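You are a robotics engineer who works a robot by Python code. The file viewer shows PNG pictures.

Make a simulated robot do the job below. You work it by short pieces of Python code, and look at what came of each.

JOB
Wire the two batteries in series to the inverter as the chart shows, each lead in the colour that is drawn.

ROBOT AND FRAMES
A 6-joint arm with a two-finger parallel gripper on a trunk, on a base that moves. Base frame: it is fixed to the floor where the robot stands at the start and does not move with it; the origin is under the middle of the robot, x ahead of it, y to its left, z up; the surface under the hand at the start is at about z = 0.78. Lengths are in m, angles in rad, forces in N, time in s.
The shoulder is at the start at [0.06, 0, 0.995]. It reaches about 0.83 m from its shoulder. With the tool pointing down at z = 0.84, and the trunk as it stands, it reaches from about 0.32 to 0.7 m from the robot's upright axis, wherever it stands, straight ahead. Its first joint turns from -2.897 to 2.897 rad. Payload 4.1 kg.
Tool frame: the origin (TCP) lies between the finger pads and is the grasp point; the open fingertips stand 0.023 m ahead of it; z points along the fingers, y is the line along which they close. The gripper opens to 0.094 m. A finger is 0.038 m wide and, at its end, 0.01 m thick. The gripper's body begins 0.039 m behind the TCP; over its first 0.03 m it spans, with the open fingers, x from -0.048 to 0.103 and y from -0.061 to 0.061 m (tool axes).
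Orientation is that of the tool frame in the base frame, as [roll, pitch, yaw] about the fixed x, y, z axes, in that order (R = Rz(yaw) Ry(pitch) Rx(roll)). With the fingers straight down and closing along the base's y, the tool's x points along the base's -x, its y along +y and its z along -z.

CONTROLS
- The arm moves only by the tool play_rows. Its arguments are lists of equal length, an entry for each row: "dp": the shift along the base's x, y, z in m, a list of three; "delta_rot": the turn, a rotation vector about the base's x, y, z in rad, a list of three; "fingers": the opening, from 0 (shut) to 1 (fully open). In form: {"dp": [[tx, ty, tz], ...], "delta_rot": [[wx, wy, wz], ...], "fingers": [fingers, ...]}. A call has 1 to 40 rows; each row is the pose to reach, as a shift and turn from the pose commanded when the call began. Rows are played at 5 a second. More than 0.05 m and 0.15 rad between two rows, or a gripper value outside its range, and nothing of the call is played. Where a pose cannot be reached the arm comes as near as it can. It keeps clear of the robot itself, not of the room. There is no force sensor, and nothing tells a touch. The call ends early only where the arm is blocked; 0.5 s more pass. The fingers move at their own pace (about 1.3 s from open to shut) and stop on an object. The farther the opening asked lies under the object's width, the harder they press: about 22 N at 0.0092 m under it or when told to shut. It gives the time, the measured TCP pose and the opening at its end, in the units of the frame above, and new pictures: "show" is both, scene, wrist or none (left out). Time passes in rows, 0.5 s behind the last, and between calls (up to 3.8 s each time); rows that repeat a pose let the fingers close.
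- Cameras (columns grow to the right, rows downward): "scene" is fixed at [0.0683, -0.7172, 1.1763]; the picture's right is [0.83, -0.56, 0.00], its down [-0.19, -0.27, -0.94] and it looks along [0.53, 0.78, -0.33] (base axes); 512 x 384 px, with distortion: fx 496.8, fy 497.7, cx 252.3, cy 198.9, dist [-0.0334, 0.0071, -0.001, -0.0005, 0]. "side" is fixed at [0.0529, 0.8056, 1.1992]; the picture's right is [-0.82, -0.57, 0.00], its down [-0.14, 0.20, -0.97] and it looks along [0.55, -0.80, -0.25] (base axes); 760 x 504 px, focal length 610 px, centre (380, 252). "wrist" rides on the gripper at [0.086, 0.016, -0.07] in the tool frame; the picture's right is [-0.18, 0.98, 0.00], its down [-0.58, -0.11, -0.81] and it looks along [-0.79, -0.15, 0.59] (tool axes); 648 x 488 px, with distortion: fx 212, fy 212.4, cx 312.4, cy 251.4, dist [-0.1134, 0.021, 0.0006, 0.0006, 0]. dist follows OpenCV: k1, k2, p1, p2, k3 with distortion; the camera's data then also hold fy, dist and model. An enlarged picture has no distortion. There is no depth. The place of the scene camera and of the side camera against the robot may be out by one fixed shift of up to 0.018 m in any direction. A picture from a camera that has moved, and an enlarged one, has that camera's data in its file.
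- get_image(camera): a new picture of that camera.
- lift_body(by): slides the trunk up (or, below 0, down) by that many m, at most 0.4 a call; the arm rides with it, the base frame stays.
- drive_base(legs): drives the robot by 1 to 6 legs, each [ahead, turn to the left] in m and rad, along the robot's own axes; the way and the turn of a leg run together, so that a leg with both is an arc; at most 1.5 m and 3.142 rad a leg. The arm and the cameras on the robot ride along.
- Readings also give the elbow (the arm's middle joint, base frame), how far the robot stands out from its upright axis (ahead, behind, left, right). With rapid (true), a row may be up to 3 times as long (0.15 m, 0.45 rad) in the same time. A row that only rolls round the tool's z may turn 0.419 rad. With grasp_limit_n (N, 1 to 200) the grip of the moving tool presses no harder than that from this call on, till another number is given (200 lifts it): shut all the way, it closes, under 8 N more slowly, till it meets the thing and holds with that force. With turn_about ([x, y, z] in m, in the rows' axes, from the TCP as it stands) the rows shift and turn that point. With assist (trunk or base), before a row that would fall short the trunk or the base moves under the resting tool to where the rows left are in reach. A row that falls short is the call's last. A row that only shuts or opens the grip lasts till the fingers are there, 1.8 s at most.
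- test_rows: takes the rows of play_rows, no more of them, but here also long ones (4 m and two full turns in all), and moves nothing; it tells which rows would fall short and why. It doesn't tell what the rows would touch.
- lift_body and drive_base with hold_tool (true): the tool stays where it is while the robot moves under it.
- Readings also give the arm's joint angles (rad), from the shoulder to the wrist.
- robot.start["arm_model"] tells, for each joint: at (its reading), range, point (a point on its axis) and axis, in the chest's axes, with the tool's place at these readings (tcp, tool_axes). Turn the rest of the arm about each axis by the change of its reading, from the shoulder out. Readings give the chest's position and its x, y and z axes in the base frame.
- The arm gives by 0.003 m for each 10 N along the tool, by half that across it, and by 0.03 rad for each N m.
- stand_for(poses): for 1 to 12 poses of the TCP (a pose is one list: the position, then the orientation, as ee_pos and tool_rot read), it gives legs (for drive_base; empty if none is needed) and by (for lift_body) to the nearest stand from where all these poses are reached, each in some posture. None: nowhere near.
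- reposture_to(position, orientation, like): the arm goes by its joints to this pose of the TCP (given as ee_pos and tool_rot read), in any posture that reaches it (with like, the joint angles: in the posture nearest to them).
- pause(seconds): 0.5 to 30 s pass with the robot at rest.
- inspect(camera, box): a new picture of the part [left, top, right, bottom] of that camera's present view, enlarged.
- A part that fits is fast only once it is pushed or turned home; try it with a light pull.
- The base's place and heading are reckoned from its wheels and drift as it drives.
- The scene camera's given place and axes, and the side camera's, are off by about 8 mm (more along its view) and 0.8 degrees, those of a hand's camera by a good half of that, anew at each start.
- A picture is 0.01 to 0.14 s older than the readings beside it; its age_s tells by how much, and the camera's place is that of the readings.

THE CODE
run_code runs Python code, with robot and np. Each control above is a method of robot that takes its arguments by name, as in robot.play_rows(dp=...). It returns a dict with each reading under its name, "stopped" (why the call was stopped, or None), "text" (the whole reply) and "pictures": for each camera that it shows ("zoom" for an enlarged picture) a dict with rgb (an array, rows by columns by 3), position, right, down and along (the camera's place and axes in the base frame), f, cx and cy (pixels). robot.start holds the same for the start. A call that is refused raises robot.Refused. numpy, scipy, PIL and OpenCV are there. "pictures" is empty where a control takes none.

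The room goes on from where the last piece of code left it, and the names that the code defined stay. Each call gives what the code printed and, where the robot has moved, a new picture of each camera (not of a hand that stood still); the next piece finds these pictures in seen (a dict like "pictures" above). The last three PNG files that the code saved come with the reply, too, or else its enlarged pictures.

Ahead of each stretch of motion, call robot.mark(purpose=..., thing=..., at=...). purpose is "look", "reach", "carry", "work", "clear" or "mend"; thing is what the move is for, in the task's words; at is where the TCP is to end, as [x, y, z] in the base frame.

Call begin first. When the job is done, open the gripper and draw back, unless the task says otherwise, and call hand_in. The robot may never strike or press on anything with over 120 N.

Request:
begin()

```text
The code runs in /workdir/runs/start0.
t: 0.0
ee_pos: [0.4294, -0.0875, 1.0973]
tool_rot: [-3.141, -0.001, -3.141]
opening: 0.094
joint angles: [0.234, 0.017, 0.0, 1.756, 0.0, 1.368, -0.234]
elbow: [0.1009, -0.0092, 1.3017]
trunk travel left (down, up): [-0.425, 0.165]
robot x, y, heading: [-0.0005, -0.0002, 0.004]
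stands out: [0.477, 0.255, 0.272, 0.268]
chest position: [-0.0, -0.0008, 0.9956]
chest axes: [[1.0, 0.0, 0.0], [0.0, 1.0, 0.0], [0.0, 0.0, 1.0]]
at 0 s; pictures: scene, wrist, side
```

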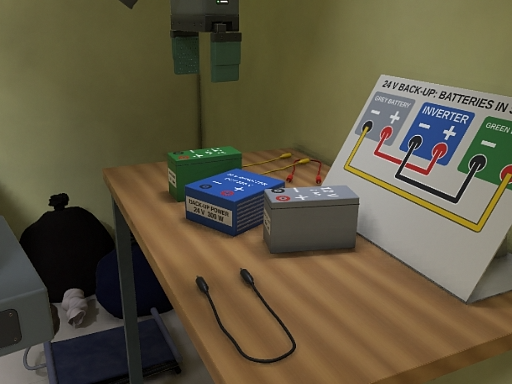

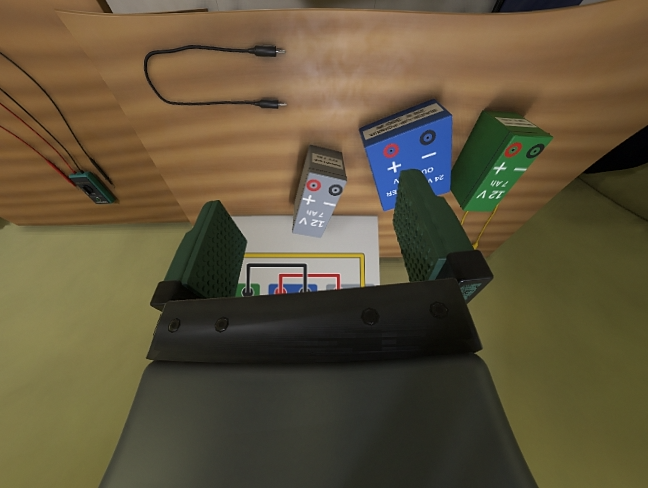

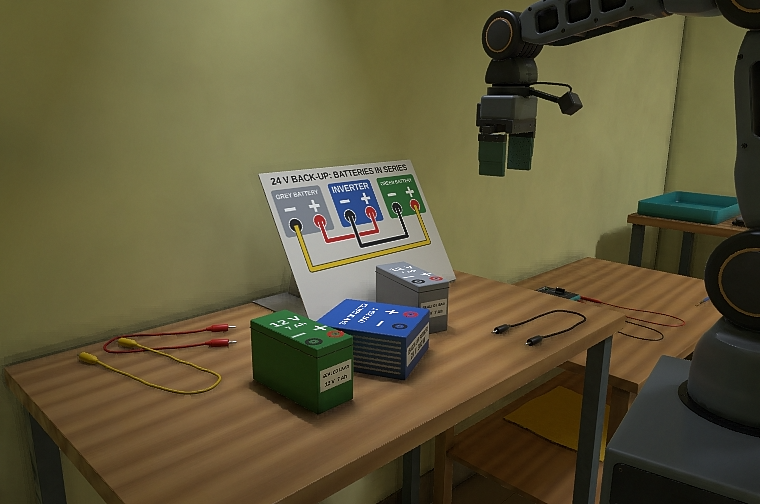

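```python
import numpy as np
from PIL import Image
print(robot.start.keys())
print(robot.start['arm_model'])
for k,v in robot.start['pictures'].items():
    print(k,{a:b for a,b in v.items() if a!='rgb'})
r=robot.inspect(camera='side',box=[250,150,460,300]); Image.fromarray(r['pictures']['zoom']['rgb']).save('a.png')
print(r['text']); print({a:b for a,b in r['pictures']['zoom'].items() if a!='rgb'})
r=robot.inspect(camera='side',box=[240,250,470,420]); Image.fromarray(r['pictures']['zoom']['rgb']).save('b.png')
r=robot.inspect(camera='side',box=[60,290,260,420]); Image.fromarray(r['pictures']['zoom']['rgb']).save('c.png')
```

```text
dict_keys(['stopped', 'text', 't', 'ee_pos', 'tool_rot', 'opening', 'joint angles', 'elbow', 'trunk travel left (down, up)', 'robot x, y, heading', 'stands out', 'chest position', 'chest axes', 'pictures', 'arm_model'])
{'at': [0.23457, 0.01728, 0.0, 1.75545, 0.0, 1.36886, -0.23475], 'range': [[-2.86234, 2.86234], [-1.46608, 2.05949], [0.0, 0.0], [0.03491, 2.56563], [-2.86234, 2.86234], [-2.00713, 2.00713], [-3.00197, 3.00197]], 'point': [[0.06, 0.0, -0.1608], [0.06, 0.0, 0.0001], [0.0616, -0.0004, 0.0937], [0.1005, -0.0097, 0.3116], [0.2103, -0.036, 0.3254], [0.4285, -0.0881, 0.2795], [0.4285, -0.0881, 0.2095]], 'axis': [[0.0, 0.0, -1.0], [0.2325, 0.9726, 0.0], [0.0, 0.0, 0.0], [0.2325, 0.9726, 0.0], [0.9528, -0.2277, -0.2006], [0.2325, 0.9726, 0.0], [0.0, 0.0, -1.0]], 'slides': [False, False, False, False, False, False, False], 'tcp': [0.4285, -0.0881, 0.1025], 'tool_axes': [[-1.0, -0.0001, 0.0], [-0.0001, 1.0, 0.0], [0.0, 0.0, -1.0]]}
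scene {'position': array([ 0.0683, -0.7172,  1.1763]), 'right': array([ 0.8268, -0.5625,  0.    ]), 'down': array([-0.1871, -0.2749, -0.9431]), 'along': array([ 0.5305,  0.7797, -0.3325]), 'f': 496.8, 'cx': 252.3, 'cy': 198.9, 'fy': 497.7, 'dist': array([-0.0334,  0.0071, -0.001 , -0.0005,  0.    ]), 'model': 'radial', 'age_s': 0.035}
wrist {'position': array([ 0.3421, -0.0726,  1.167 ]), 'right': array([ 1.831e-01,  9.831e-01, -7.000e-04]), 'down': array([ 0.5825, -0.108 ,  0.8056]), 'along': array([ 0.7919, -0.1479, -0.5925]), 'f': 212.0, 'cx': 312.4, 'cy': 251.4, 'fy': 212.4, 'dist': array([-0.1134,  0.021 ,  0.0006,  0.0006,  0.    ]), 'model': 'radial', 'age_s': 0.022}
side {'position': array([0.0529, 0.8056, 1.1992]), 'right': array([-0.8233, -0.5676,  0.    ]), 'down': array([-0.1395,  0.2024, -0.9693]), 'along': array([ 0.5502, -0.7981, -0.2458]), 'f': 610.5, 'cx': 380.0, 'cy': 252.0, 'age_s': 0.043}
3.36 times; it has an f, cx and cy of its own
{'position': array([0.0529, 0.8056, 1.1992]), 'right': array([-0.8233, -0.5676,  0.    ]), 'down': array([-0.1395,  0.2024, -0.9693]), 'along': array([ 0.5502, -0.7981, -0.2458]), 'f': 2051.1, 'cx': 464.0, 'cy': 342.7, 'age_s': 0.043}
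at 0 s; pictures: a.png, b.png, c.png
```

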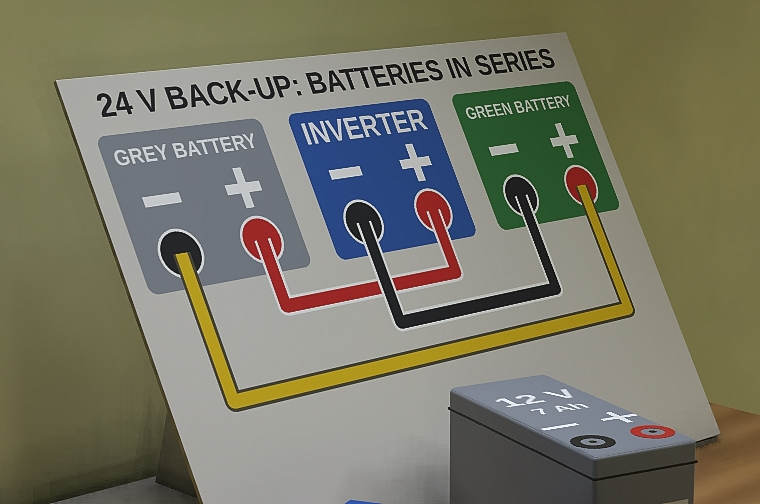

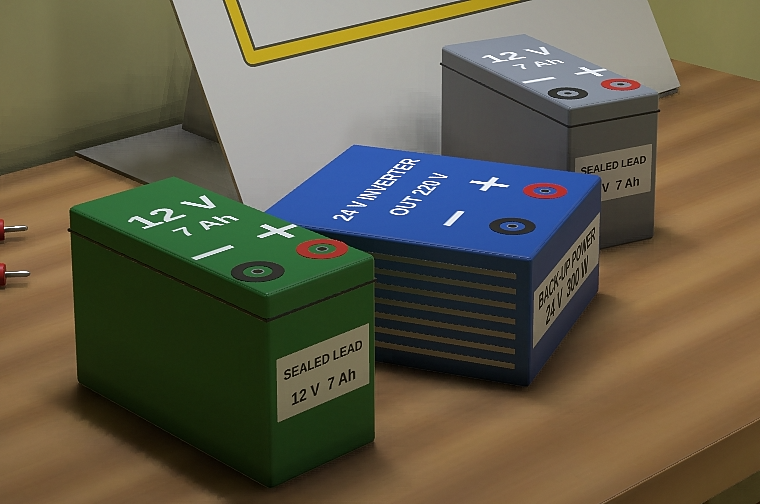

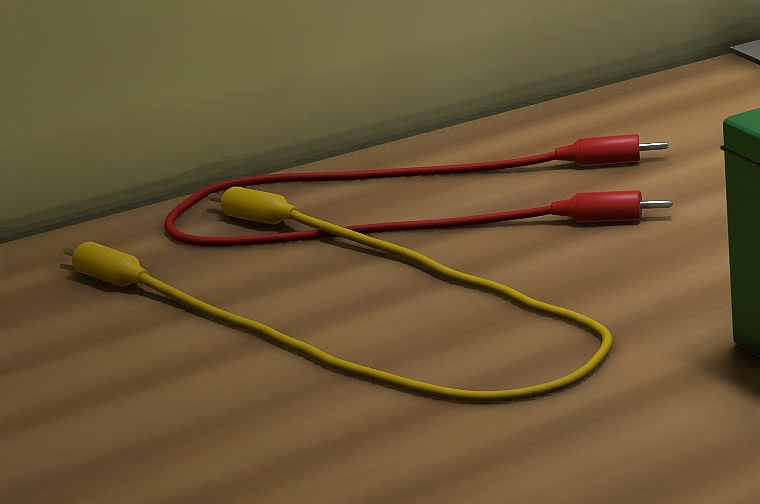

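```python
Z={}
def zoom(cam,box,name):
    r=robot.inspect(camera=cam,box=box); p=r['pictures']['zoom']; Z[name]=p
    Image.fromarray(p['rgb']).save(name+'.png'); print(name,p['rgb'].shape,{a:b for a,b in p.items() if a!='rgb'})
    return p
zoom('scene',[160,135,330,250],'s1')
zoom('scene',[170,255,330,375],'s2')
zoom('side',[470,280,610,370],'d3')
```

```text
s1 (384, 512, 3) {'position': array([ 0.0683, -0.7172,  1.1763]), 'right': array([ 0.8268, -0.5625,  0.    ]), 'down': array([-0.1871, -0.2749, -0.9431]), 'along': array([ 0.5305,  0.7797, -0.3325]), 'f': 1493.9, 'cx': 277.9, 'cy': 211.0, 'age_s': 0.035}
s2 (384, 512, 3) {'position': array([ 0.0683, -0.7172,  1.1763]), 'right': array([ 0.8268, -0.5625,  0.    ]), 'down': array([-0.1871, -0.2749, -0.9431]), 'along': array([ 0.5305,  0.7797, -0.3325]), 'f': 1578.7, 'cx': 263.0, 'cy': -178.3, 'age_s': 0.035}
d3 (504, 760, 3) {'position': array([0.0529, 0.8056, 1.1992]), 'right': array([-0.8233, -0.5676,  0.    ]), 'down': array([-0.1395,  0.2024, -0.9693]), 'along': array([ 0.5502, -0.7981, -0.2458]), 'f': 3313.9, 'cx': -488.6, 'cy': -144.3, 'age_s': 0.043}
at 0 s; pictures: s1.png, s2.png, d3.png
```

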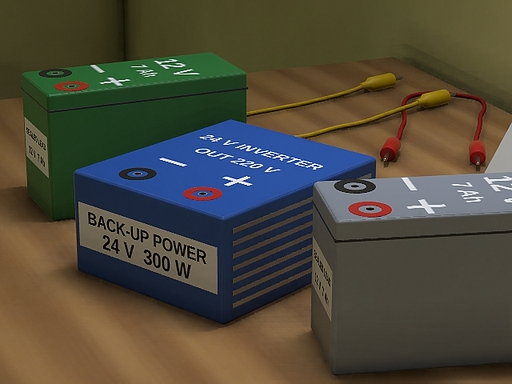

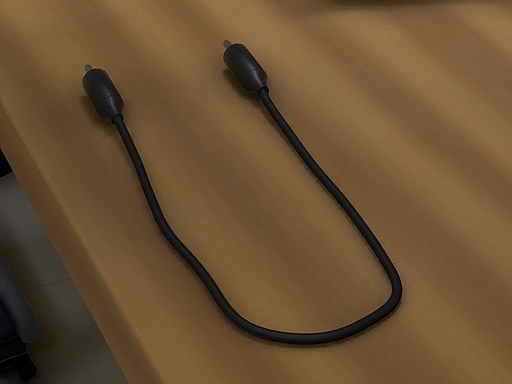

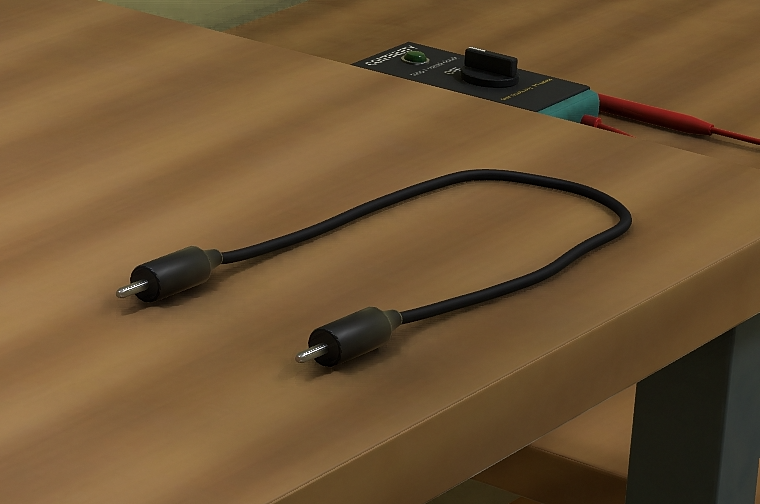

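```python
zoom('wrist',[280,80,560,260],'w1')
zoom('wrist',[130,20,310,130],'w2')
zoom('scene',[235,140,335,200],'s3')
```

```text
w1 (488, 648, 3) {'position': array([ 0.3421, -0.0726,  1.167 ]), 'right': array([ 1.831e-01,  9.831e-01, -7.000e-04]), 'down': array([ 0.5825, -0.108 ,  0.8056]), 'along': array([ 0.7919, -0.1479, -0.5925]), 'f': 420.2, 'cx': 69.8, 'cy': 434.6, 'age_s': 0.022}
w2 (488, 648, 3) {'position': array([ 0.3421, -0.0726,  1.167 ]), 'right': array([ 1.831e-01,  9.831e-01, -7.000e-04]), 'down': array([ 0.5825, -0.108 ,  0.8056]), 'along': array([ 0.7919, -0.1479, -0.5925]), 'f': 642.0, 'cx': 655.6, 'cy': 849.5, 'age_s': 0.022}
s3 (384, 512, 3) {'position': array([ 0.0683, -0.7172,  1.1763]), 'right': array([ 0.8268, -0.5625,  0.    ]), 'down': array([-0.1871, -0.2749, -0.9431]), 'along': array([ 0.5305,  0.7797, -0.3325]), 'f': 2540.6, 'cx': 88.1, 'cy': 339.6, 'age_s': 0.035}
at 0 s; pictures: w1.png, w2.png, s3.png
```

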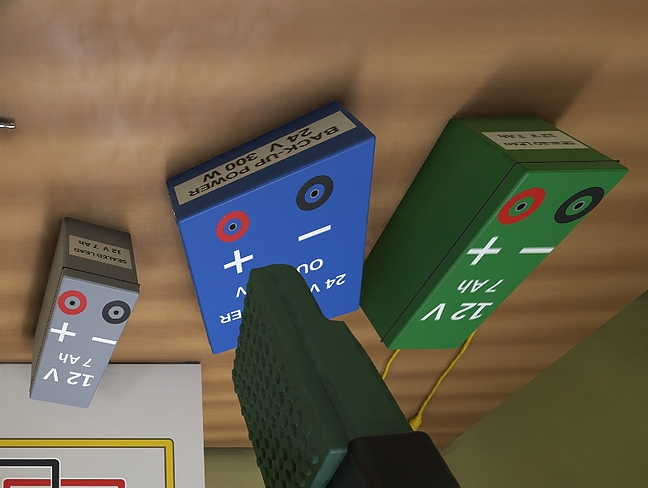

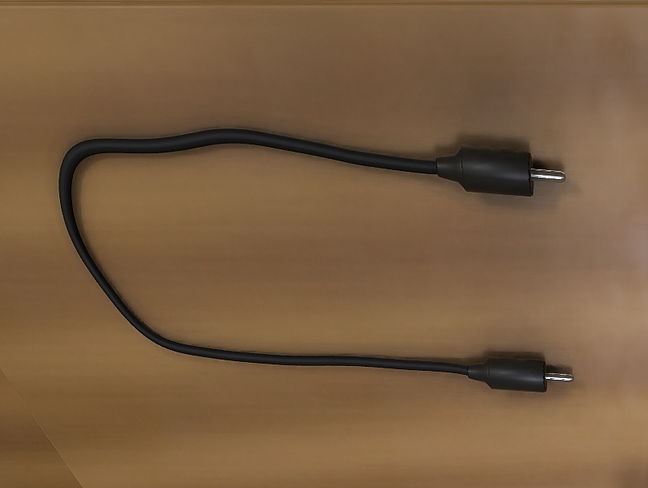

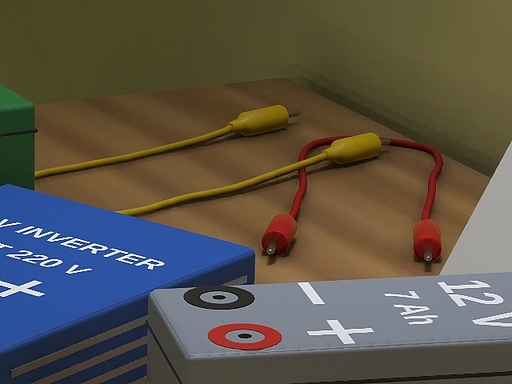

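```python
import cv2
def ray(p,u,v):
    if 'dist' in p and p.get('dist') is not None:
        K=np.array([[p['f'],0,p['cx']],[0,p.get('fy',p['f']),p['cy']],[0,0,1]])
        x,y=cv2.undistortPointsIter(np.array([[[u,v]]],float),K,np.array(p['dist']),None,None,(3,100,1e-9))[0,0]
    else:
        x=(u-p['cx'])/p['f']; y=(v-p['cy'])/p.get('fy',p['f'])
    d=p['right']*x+p['down']*y+p['along']
    return np.array(p['position'],float),d/np.linalg.norm(d)
def proj(p,X):
    d=np.array(X,float)-p['position']; c=np.array([d@p['right'],d@p['down'],d@p['along']])
    if 'dist' in p and p.get('dist') is not None:
        K=np.array([[p['f'],0,p['cx']],[0,p.get('fy',p['f']),p['cy']],[0,0,1]])
        return cv2.projectPoints(c[None],np.zeros(3),np.zeros(3),K,np.array(p['dist']))[0][0,0]
    return np.array([p['cx']+p['f']*c[0]/c[2],p['cy']+p['f']*c[1]/c[2]])
def tri(rays):
    A=np.zeros((3,3));b=np.zeros(3)
    for o,d in rays:
        M=np.eye(3)-np.outer(d,d);A+=M;b+=M@o
    X=np.linalg.solve(A,b)
    return X,[round(float(np.linalg.norm(np.cross(X-o,d))),4) for o,d in rays]
def onz(r,z):
    o,d=r; return o+d*(z-o[2])/d[2]
zoom('side',[240,250,470,420],'b'); zoom('side',[60,290,260,420],'c')
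obs={'gr+':[('b',322,248),('s1',71.5,86.5),('w1',522,206)],
'gr-':[('b',258,271),('s1',55.5,73),('w1',579.5,205)],
'in+':[('b',544,190.5),('s1',203,193.5),('w1',232.5,226.5)],
'in-':[('b',512.5,226),('s1',137.5,174),('w1',314.5,193)],
'gy+':[('b',620.5,84.5),('s1',369.5,209),('w1',72,302.5)],
'gy-':[('b',568,93),('s1',353.5,186.5),('w1',116,312.5)],
'k1tip':[('d3',297,359),('s2',87,66),('w2',566,176)],
'k2tip':[('d3',117,294),('s2',226,41),('w2',574,378)],
'k1end':[('d3',401,318),('s2',119,119),('w2',437,167)],
'k2end':[('d3',221,257),('s2',263,92),('w2',468,371)],
'y1end':[('c',141,277),('s3',231,127)],
'y2end':[('c',292,213),('s3',327,154)],
'y1tip':[('c',65,249),('s3',299,114)],
'y2tip':[('c',209,196),('s3',391,141)],
'r1tip':[('c',672,204),('s3',270,253)],
'r2tip':[('c',669,145),('s3',428,258)],
'r1end':[('c',552,208),('s3',293,215)],
'r2end':[('c',555,154),('s3',426,220)],
}
for k,o in obs.items():
    X,e=tri([ray(Z[n],u,v) for n,u,v in o]); print(k,X.round(4),e)
```

```text
b (504, 760, 3) {'position': array([0.0529, 0.8056, 1.1992]), 'right': array([-0.8233, -0.5676,  0.    ]), 'down': array([-0.1395,  0.2024, -0.9693]), 'along': array([ 0.5502, -0.7981, -0.2458]), 'f': 1809.8, 'cx': 454.1, 'cy': 5.9, 'age_s': 0.043}
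c (504, 760, 3) {'position': array([0.0529, 0.8056, 1.1992]), 'right': array([-0.8233, -0.5676,  0.    ]), 'down': array([-0.1395,  0.2024, -0.9693]), 'along': array([ 0.5502, -0.7981, -0.2458]), 'f': 2319.7, 'cx': 1216.0, 'cy': -139.4, 'age_s': 0.043}
gr+ [0.5286 0.2059 0.8949] [0.0084, 0.0154, 0.0168]
gr- [0.5348 0.2434 0.8951] [0.0079, 0.0163, 0.0175]
in+ [0.5223 0.0249 0.871 ] [0.0095, 0.0106, 0.0131]
in- [0.5078 0.0784 0.871 ] [0.0095, 0.012, 0.0139]
gy+ [ 0.5493 -0.1013  0.8939] [0.0082, 0.0082, 0.0109]
gy- [ 0.5648 -0.0675  0.8942] [0.0084, 0.0088, 0.0115]
k1tip [ 0.3841 -0.1084  0.8066] [0.0079, 0.0055, 0.0079]
k2tip [ 0.4511 -0.1249  0.8068] [0.0077, 0.0049, 0.0085]
k1end [ 0.372  -0.1585  0.8061] [0.0062, 0.004, 0.0061]
k2end [ 0.4385 -0.1748  0.8062] [0.0063, 0.0037, 0.0067]
y1end [0.8853 0.349  0.8203] [0.0059, 0.0059]
y2end [0.8931 0.2763 0.8203] [0.0059, 0.0059]
y1tip [0.9349 0.3515 0.8203] [0.0055, 0.0055]
y2tip [0.9429 0.2829 0.8185] [0.0058, 0.0058]
r1tip [0.7748 0.173  0.8153] [0.0044, 0.0044]
r2tip [0.8297 0.1244 0.8153] [0.005, 0.005]
r1end [0.8137 0.2057 0.8174] [0.0063, 0.0063]
r2end [0.8621 0.1633 0.8174] [0.0061, 0.0061]
at 0 s; pictures: b.png, c.png
```

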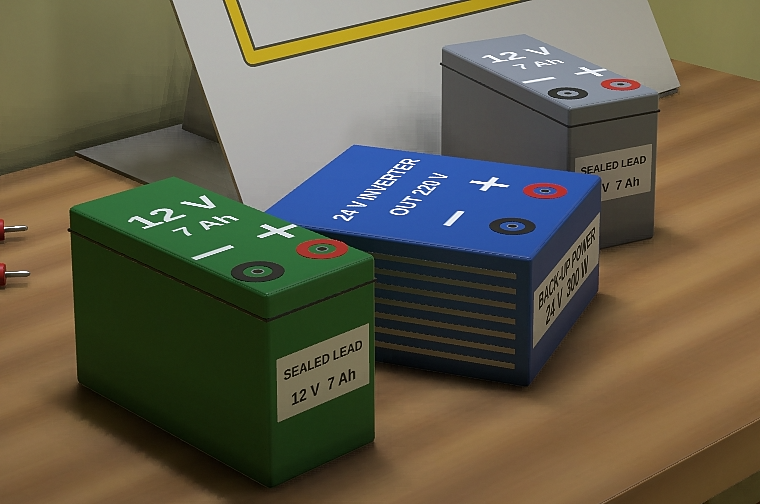

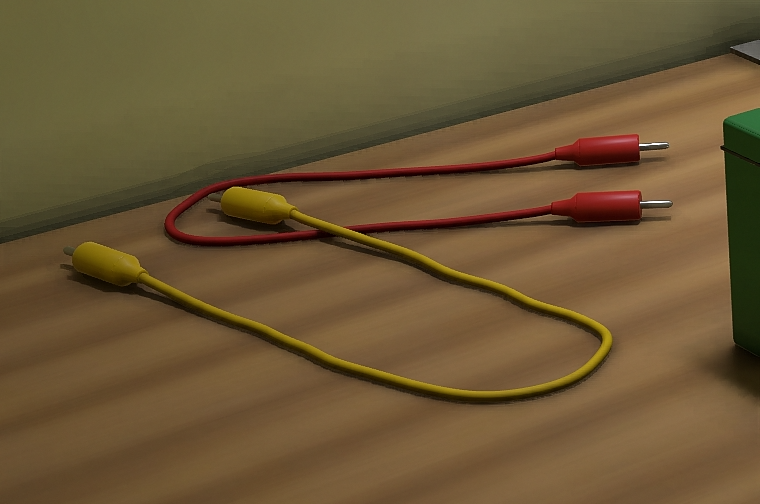

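```python
zoom('side',[440,80,600,186],'g_side')
zoom('scene',[150,0,270,90],'g_scene')
zoom('wrist',[130,140,520,400],'g_wrist')
```

```text
g_side (504, 760, 3) {'position': array([0.0529, 0.8056, 1.1992]), 'right': array([-0.8233, -0.5676,  0.    ]), 'down': array([-0.1395,  0.2024, -0.9693]), 'along': array([ 0.5502, -0.7981, -0.2458]), 'f': 2899.7, 'cx': -285.0, 'cy': 817.2, 'age_s': 0.043}
g_scene (384, 512, 3) {'position': array([ 0.0683, -0.7172,  1.1763]), 'right': array([ 0.8268, -0.5625,  0.    ]), 'down': array([-0.1871, -0.2749, -0.9431]), 'along': array([ 0.5305,  0.7797, -0.3325]), 'f': 2101.6, 'cx': 435.6, 'cy': 844.1, 'age_s': 0.035}
g_wrist (488, 648, 3) {'position': array([ 0.3421, -0.0726,  1.167 ]), 'right': array([ 1.831e-01,  9.831e-01, -7.000e-04]), 'down': array([ 0.5825, -0.108 ,  0.8056]), 'along': array([ 0.7919, -0.1479, -0.5925]), 'f': 304.9, 'cx': 301.4, 'cy': 211.9, 'age_s': 0.022}
at 0 s; pictures: g_side.png, g_scene.png, g_wrist.png
```

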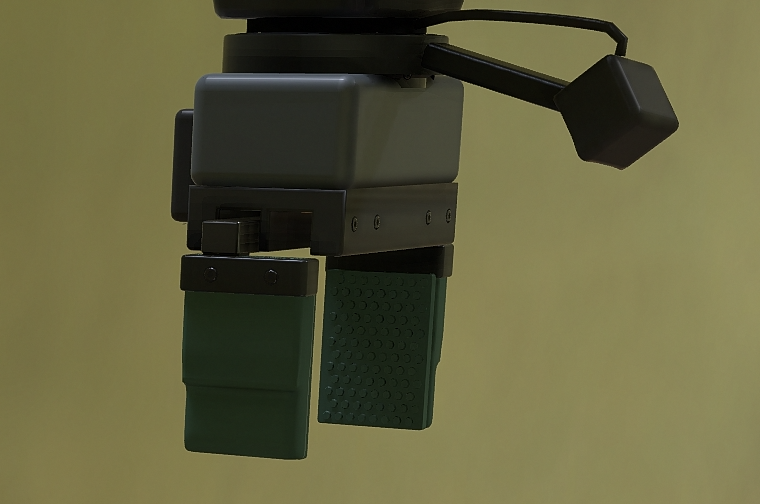

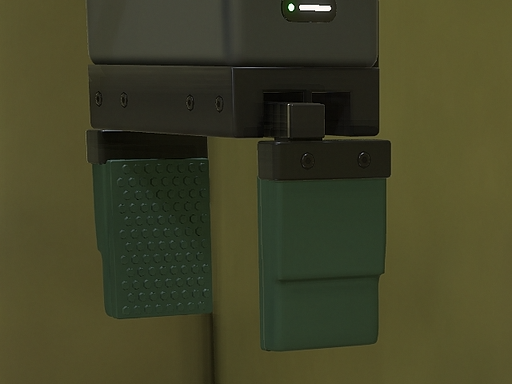

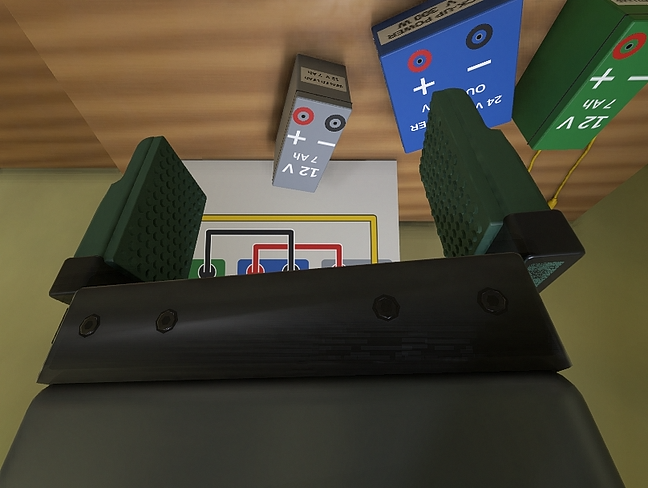

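```python
def show(name,out=None,scale=2,pts=None,crop=None,gamma=1.0,grid=50):
    from PIL import ImageDraw
    p=Z[name] if isinstance(name,str) else name
    a=(255*(p['rgb']/255.0)**gamma).astype(np.uint8)
    im=Image.fromarray(a)
    x0,y0=0,0
    if crop: im=im.crop(crop); x0,y0=crop[:2]
    im=im.resize((int(im.width*scale),int(im.height*scale)),Image.BICUBIC)
    d=ImageDraw.Draw(im)
    if grid:
        for g in range(0,800,grid):
            X=(g-x0+0.5)*scale-0.5;Y=(g-y0+0.5)*scale-0.5
            if 0<=X<im.width: d.line([X,0,X,8],fill=(255,255,0)); d.text((X+2,8),str(g),fill=(255,255,0))
            if 0<=Y<im.height: d.line([0,Y,8,Y],fill=(255,255,0)); d.text((10,Y-5),str(g),fill=(255,255,0))
    if pts is not None:
        for q in pts:
            X=(q[0]-x0+0.5)*scale-0.5;Y=(q[1]-y0+0.5)*scale-0.5
            d.line([X-5,Y,X+5,Y],fill=(255,0,255));d.line([X,Y-5,X,Y+5],fill=(255,0,255))
    im.save(out or 'show.png')
from scipy.spatial.transform import Rotation as Rot
def pose(r): return np.array(r['ee_pos']),Rot.from_euler('xyz',r['tool_rot']).as_matrix()
P0,R0=pose(robot.start)
corn=[np.array([sx*0.019,sy*y,0.023]) for sx in(1,-1) for sy in (1,-1) for y in (0.047,0.057)]
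for n in ['g_side','g_scene','g_wrist']:
    show(n,n+'_o.png',scale=1.5,gamma=0.6,pts=[proj(Z[n],P0+R0@c) for c in corn])
    print(n,[proj(Z[n],P0+R0@c).round(1) for c in corn])
print(robot.start['ee_pos'],robot.start['tool_rot'])
```

```text
g_side [array([312.4, 495.8]), array([299.4, 499.5]), array([424.7, 463.9]), array([435.6, 460.8]), array([200.6, 486.6]), array([186.9, 490.1]), array([318.9, 456. ]), array([330.5, 453. ])]
g_scene [array([158.9, 409. ]), array([146. , 405.9]), array([294.7, 442.3]), array([310.9, 446.3]), array([252.7, 401. ]), array([239.2, 398. ]), array([394.5, 432.5]), array([411.4, 436.2])]
g_wrist [array([430.4,  99.6]), array([461.4,  94.7]), array([176.7, 139.2]), array([153.2, 142.9]), array([417.3, 174.9]), array([441.2, 172. ]), array([216.4, 199.4]), array([197.2, 201.8])]
[0.4294, -0.0875, 1.0973] [-3.141, -0.001, -3.141]
at 0 s; pictures: g_side_o.png, g_scene_o.png, g_wrist_o.png
```

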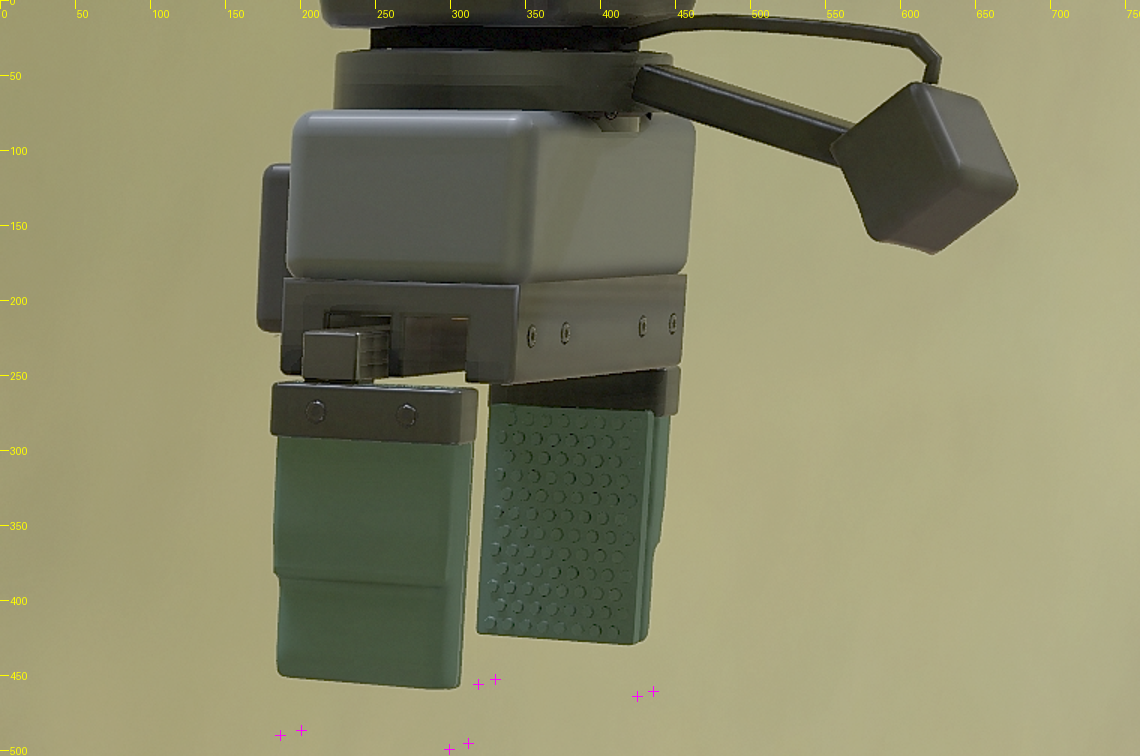

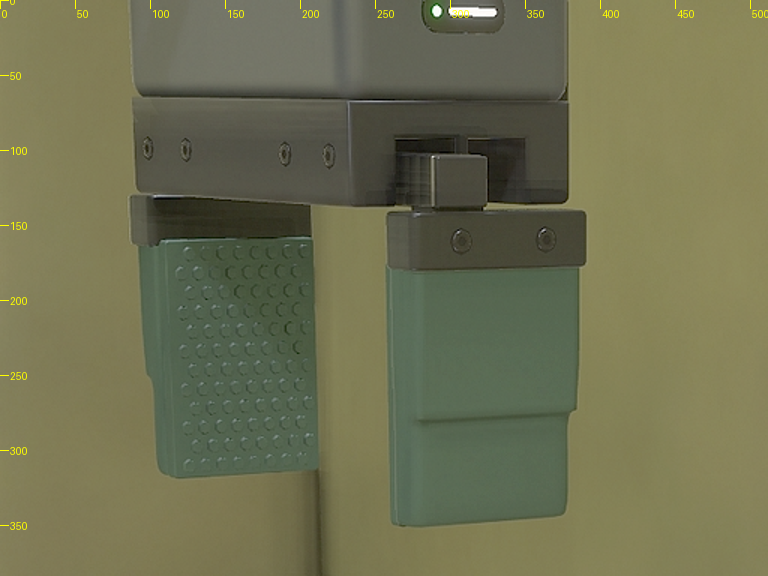

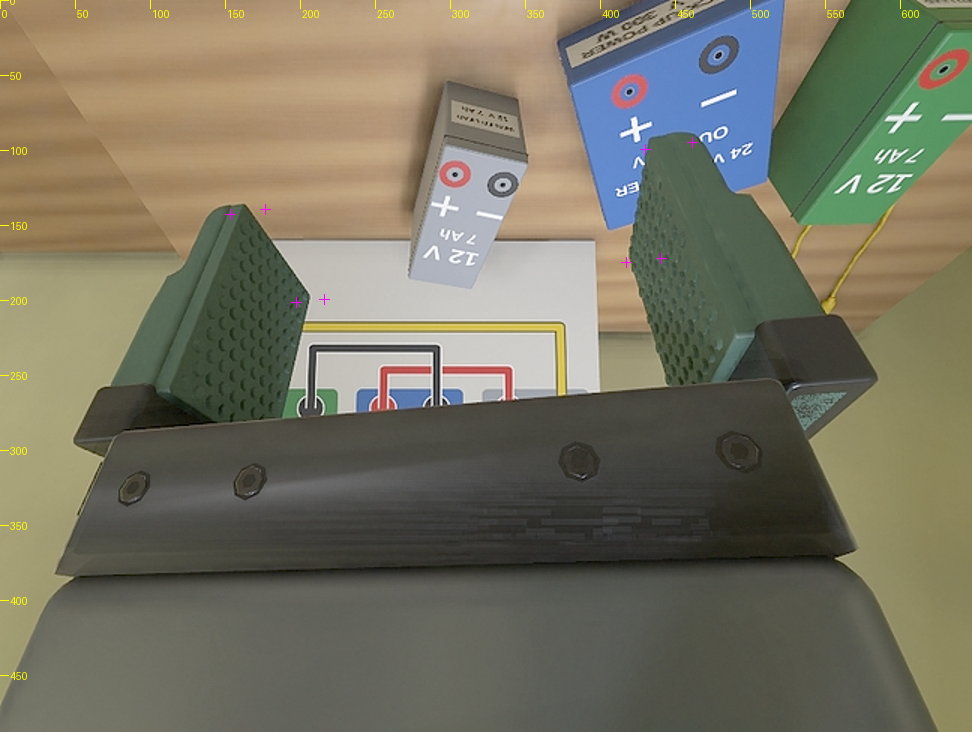

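```python
zoom('side',[0,300,380,504],'t1');zoom('side',[380,230,760,504],'t2');zoom('scene',[0,140,330,384],'t3')
show('t1','t1o.png',1.5,gamma=0.7);show('t2','t2o.png',1.5,gamma=0.7);show('t3','t3o.png',2,gamma=0.7)
```

```text
t1 (504, 760, 3) {'position': array([0.0529, 0.8056, 1.1992]), 'right': array([-0.8233, -0.5676,  0.    ]), 'down': array([-0.1395,  0.2024, -0.9693]), 'along': array([ 0.5502, -0.7981, -0.2458]), 'f': 1220.9, 'cx': 760.0, 'cy': 0.0, 'age_s': 0.043}
t2 (504, 760, 3) {'position': array([0.0529, 0.8056, 1.1992]), 'right': array([-0.8233, -0.5676,  0.    ]), 'down': array([-0.1395,  0.2024, -0.9693]), 'along': array([ 0.5502, -0.7981, -0.2458]), 'f': 1122.9, 'cx': 61.0, 'cy': 40.5, 'age_s': 0.043}
t3 (384, 512, 3) {'position': array([ 0.0683, -0.7172,  1.1763]), 'right': array([ 0.8268, -0.5625,  0.    ]), 'down': array([-0.1871, -0.2749, -0.9431]), 'along': array([ 0.5305,  0.7797, -0.3325]), 'f': 762.4, 'cx': 391.8, 'cy': 93.5, 'age_s': 0.035}
at 0 s; pictures: t1o.png, t2o.png, t3o.png
```

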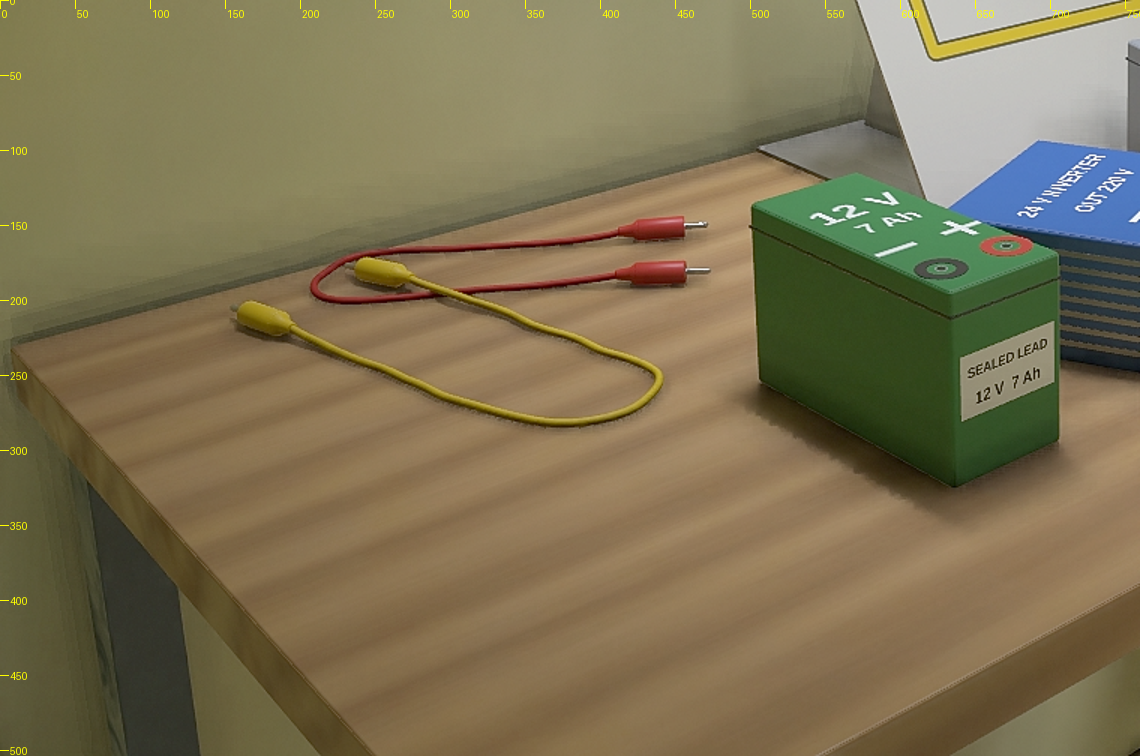

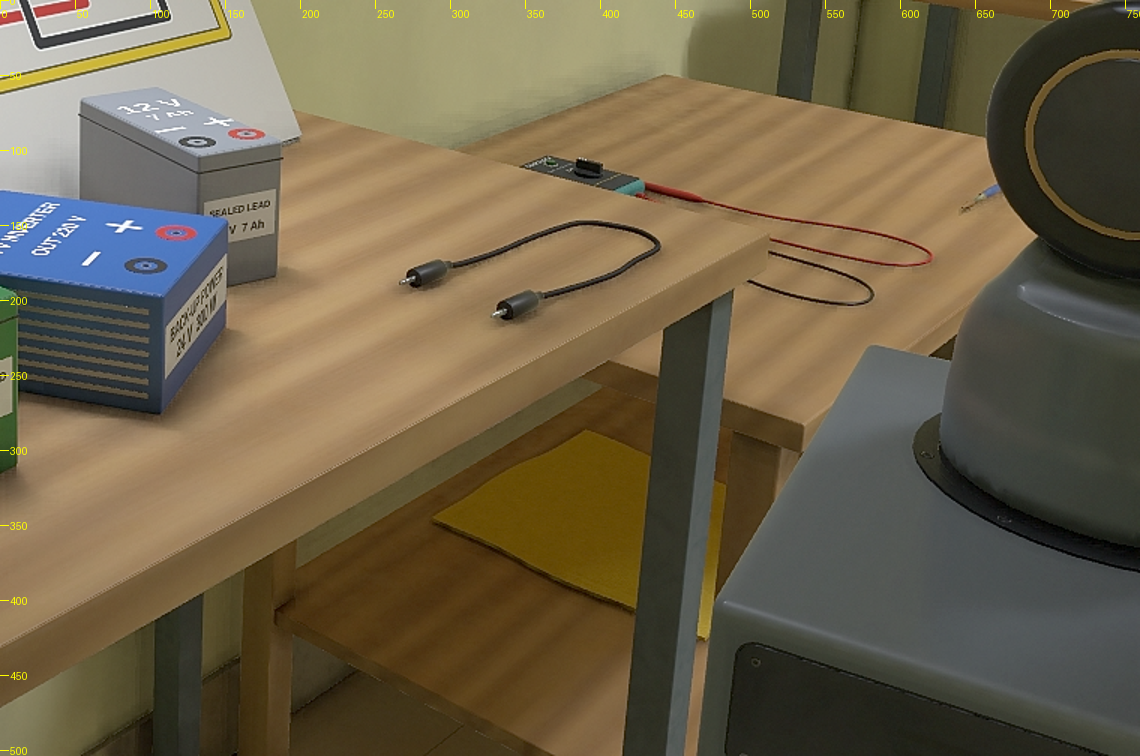

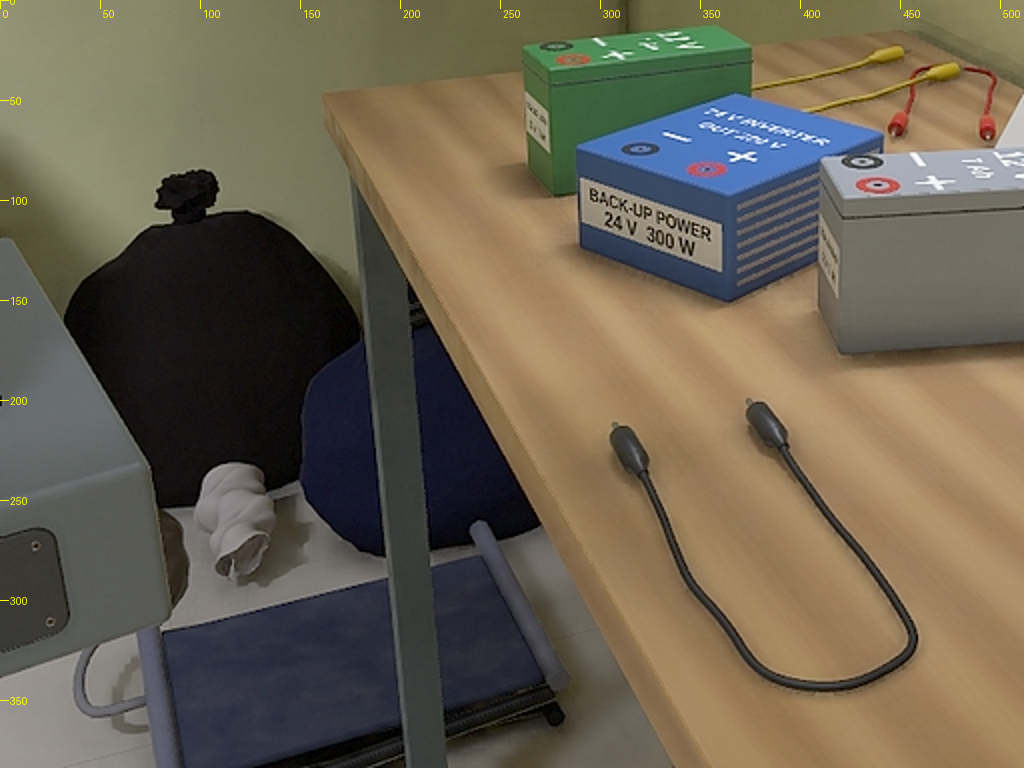

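```python
zoom('scene',[160,135,365,260],'s4')
show('b','bo.png',1.8,gamma=0.7);show('s4','s4o.png',2.6,gamma=0.7);show('w1','w1o.png',2,gamma=0.7)
```

```text
s4 (384, 512, 3) {'position': array([ 0.0683, -0.7172,  1.1763]), 'right': array([ 0.8268, -0.5625,  0.    ]), 'down': array([-0.1871, -0.2749, -0.9431]), 'along': array([ 0.5305,  0.7797, -0.3325]), 'f': 1238.0, 'cx': 230.3, 'cy': 195.3, 'age_s': 0.035}
at 0 s; pictures: bo.png, s4o.png, w1o.png
```

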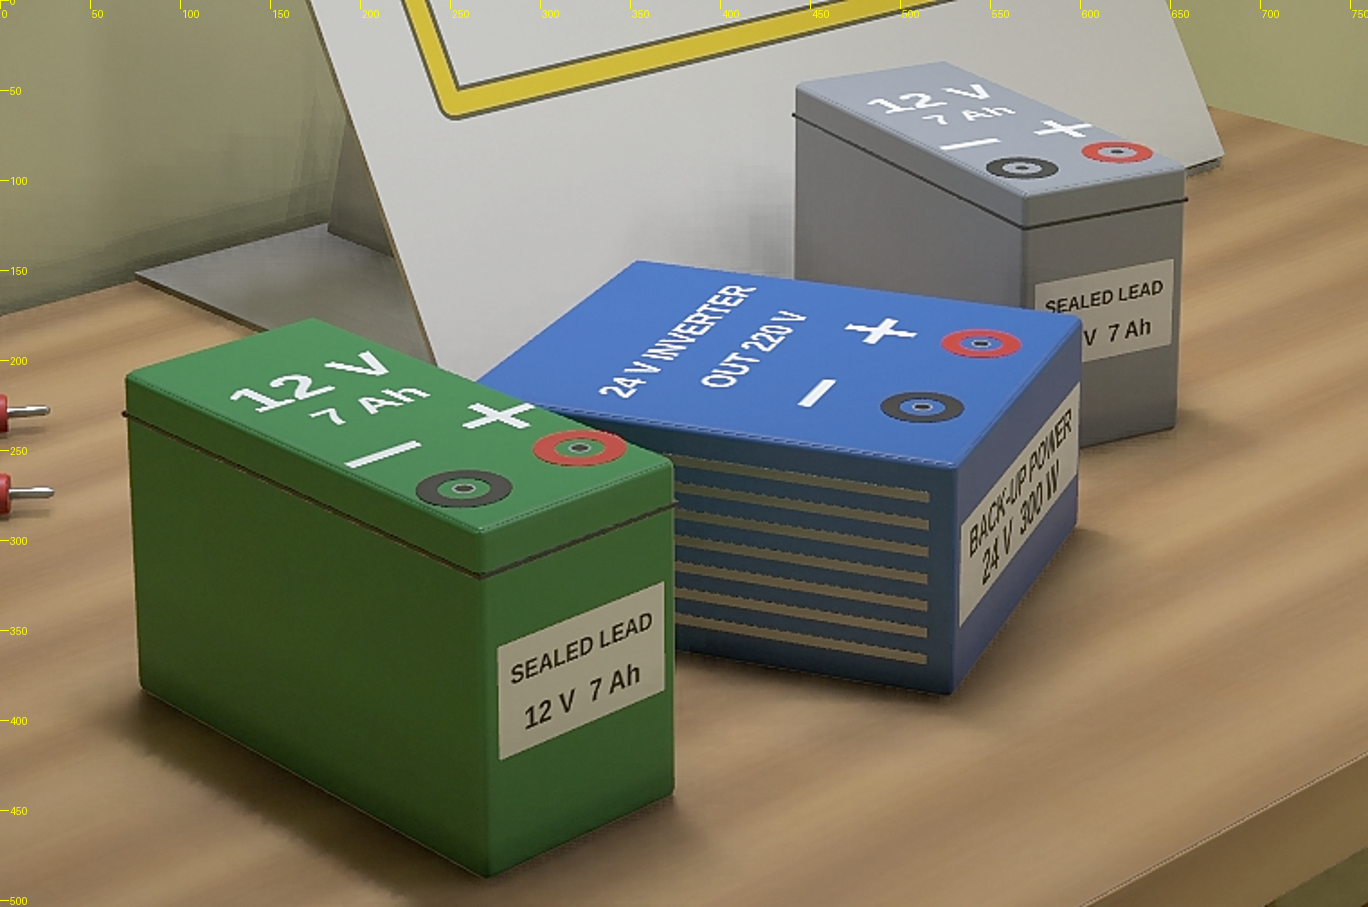

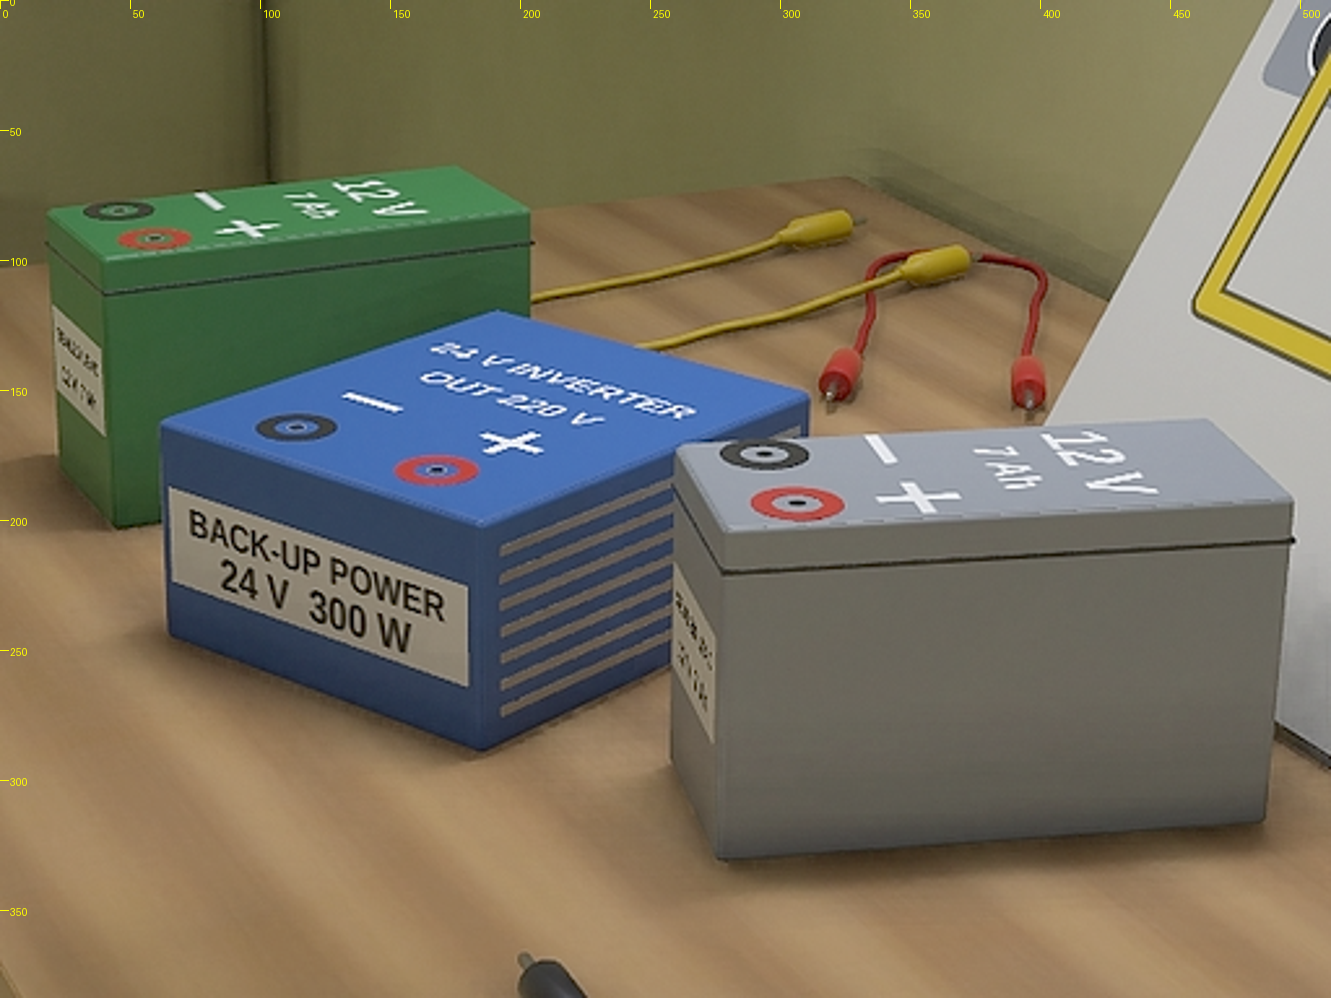

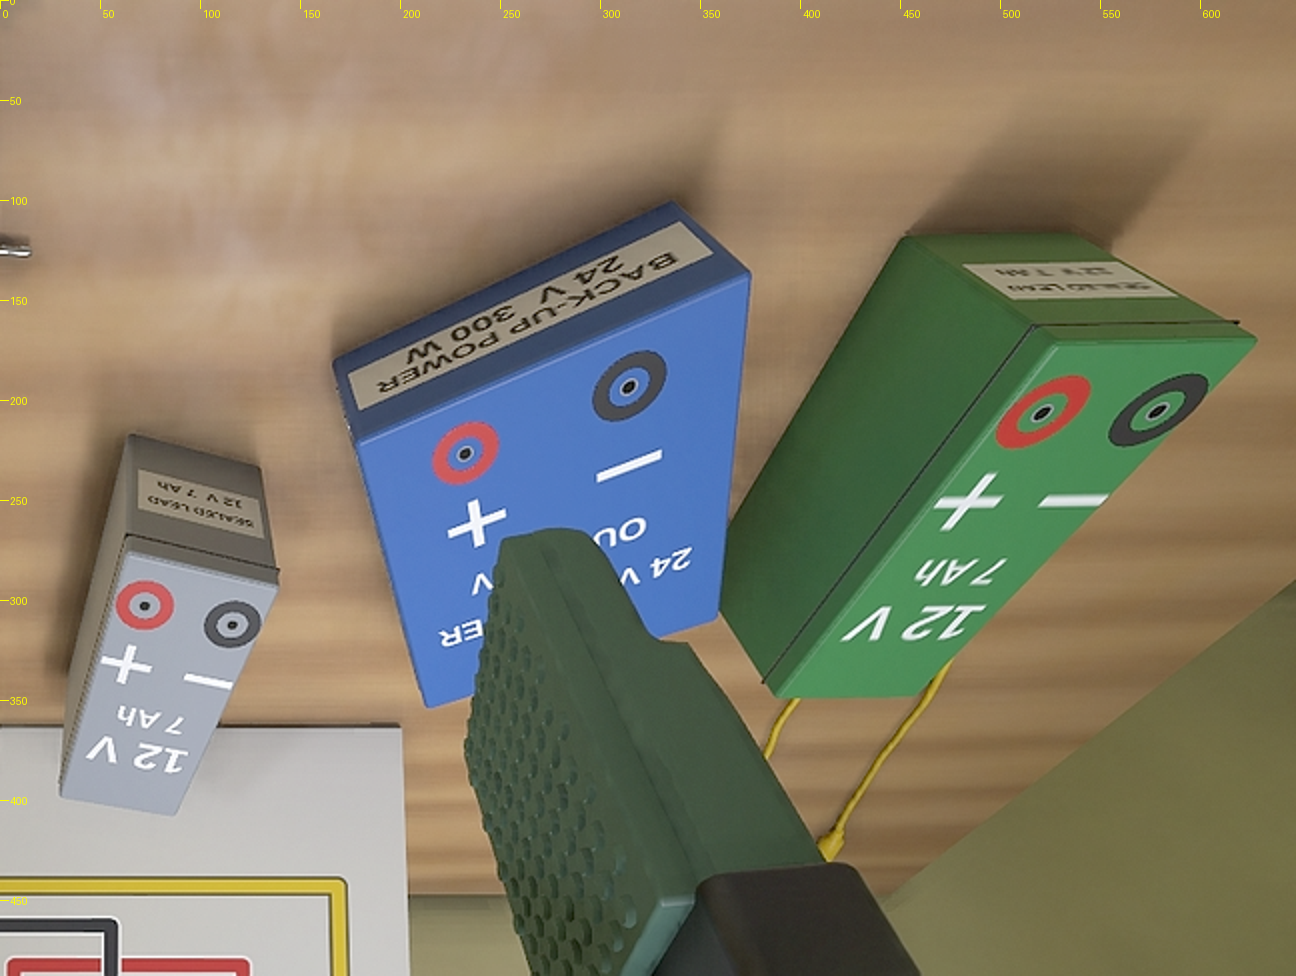

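```python
zoom('side',[250,150,460,300],'a'); zoom('scene',[325,65,512,310],'s5'); zoom('wrist',[225,205,395,305],'w3')
show('a','ao.png',1.6,gamma=0.8);show('s5','s5o.png',2.6,gamma=0.8);show('w3','w3o.png',1.6,gamma=0.8)
```

```text
a (504, 760, 3) {'position': array([0.0529, 0.8056, 1.1992]), 'right': array([-0.8233, -0.5676,  0.    ]), 'down': array([-0.1395,  0.2024, -0.9693]), 'along': array([ 0.5502, -0.7981, -0.2458]), 'f': 2051.1, 'cx': 464.0, 'cy': 342.7, 'age_s': 0.043}
s5 (384, 512, 3) {'position': array([ 0.0683, -0.7172,  1.1763]), 'right': array([ 0.8268, -0.5625,  0.    ]), 'down': array([-0.1871, -0.2749, -0.9431]), 'along': array([ 0.5305,  0.7797, -0.3325]), 'f': 771.4, 'cx': 93.5, 'cy': 209.5, 'age_s': 0.035}
w3 (488, 648, 3) {'position': array([ 0.3421, -0.0726,  1.167 ]), 'right': array([ 1.831e-01,  9.831e-01, -7.000e-04]), 'down': array([ 0.5825, -0.108 ,  0.8056]), 'along': array([ 0.7919, -0.1479, -0.5925]), 'f': 787.4, 'cx': 333.8, 'cy': 229.9, 'age_s': 0.022}
at 0 s; pictures: ao.png, s5o.png, w3o.png
```

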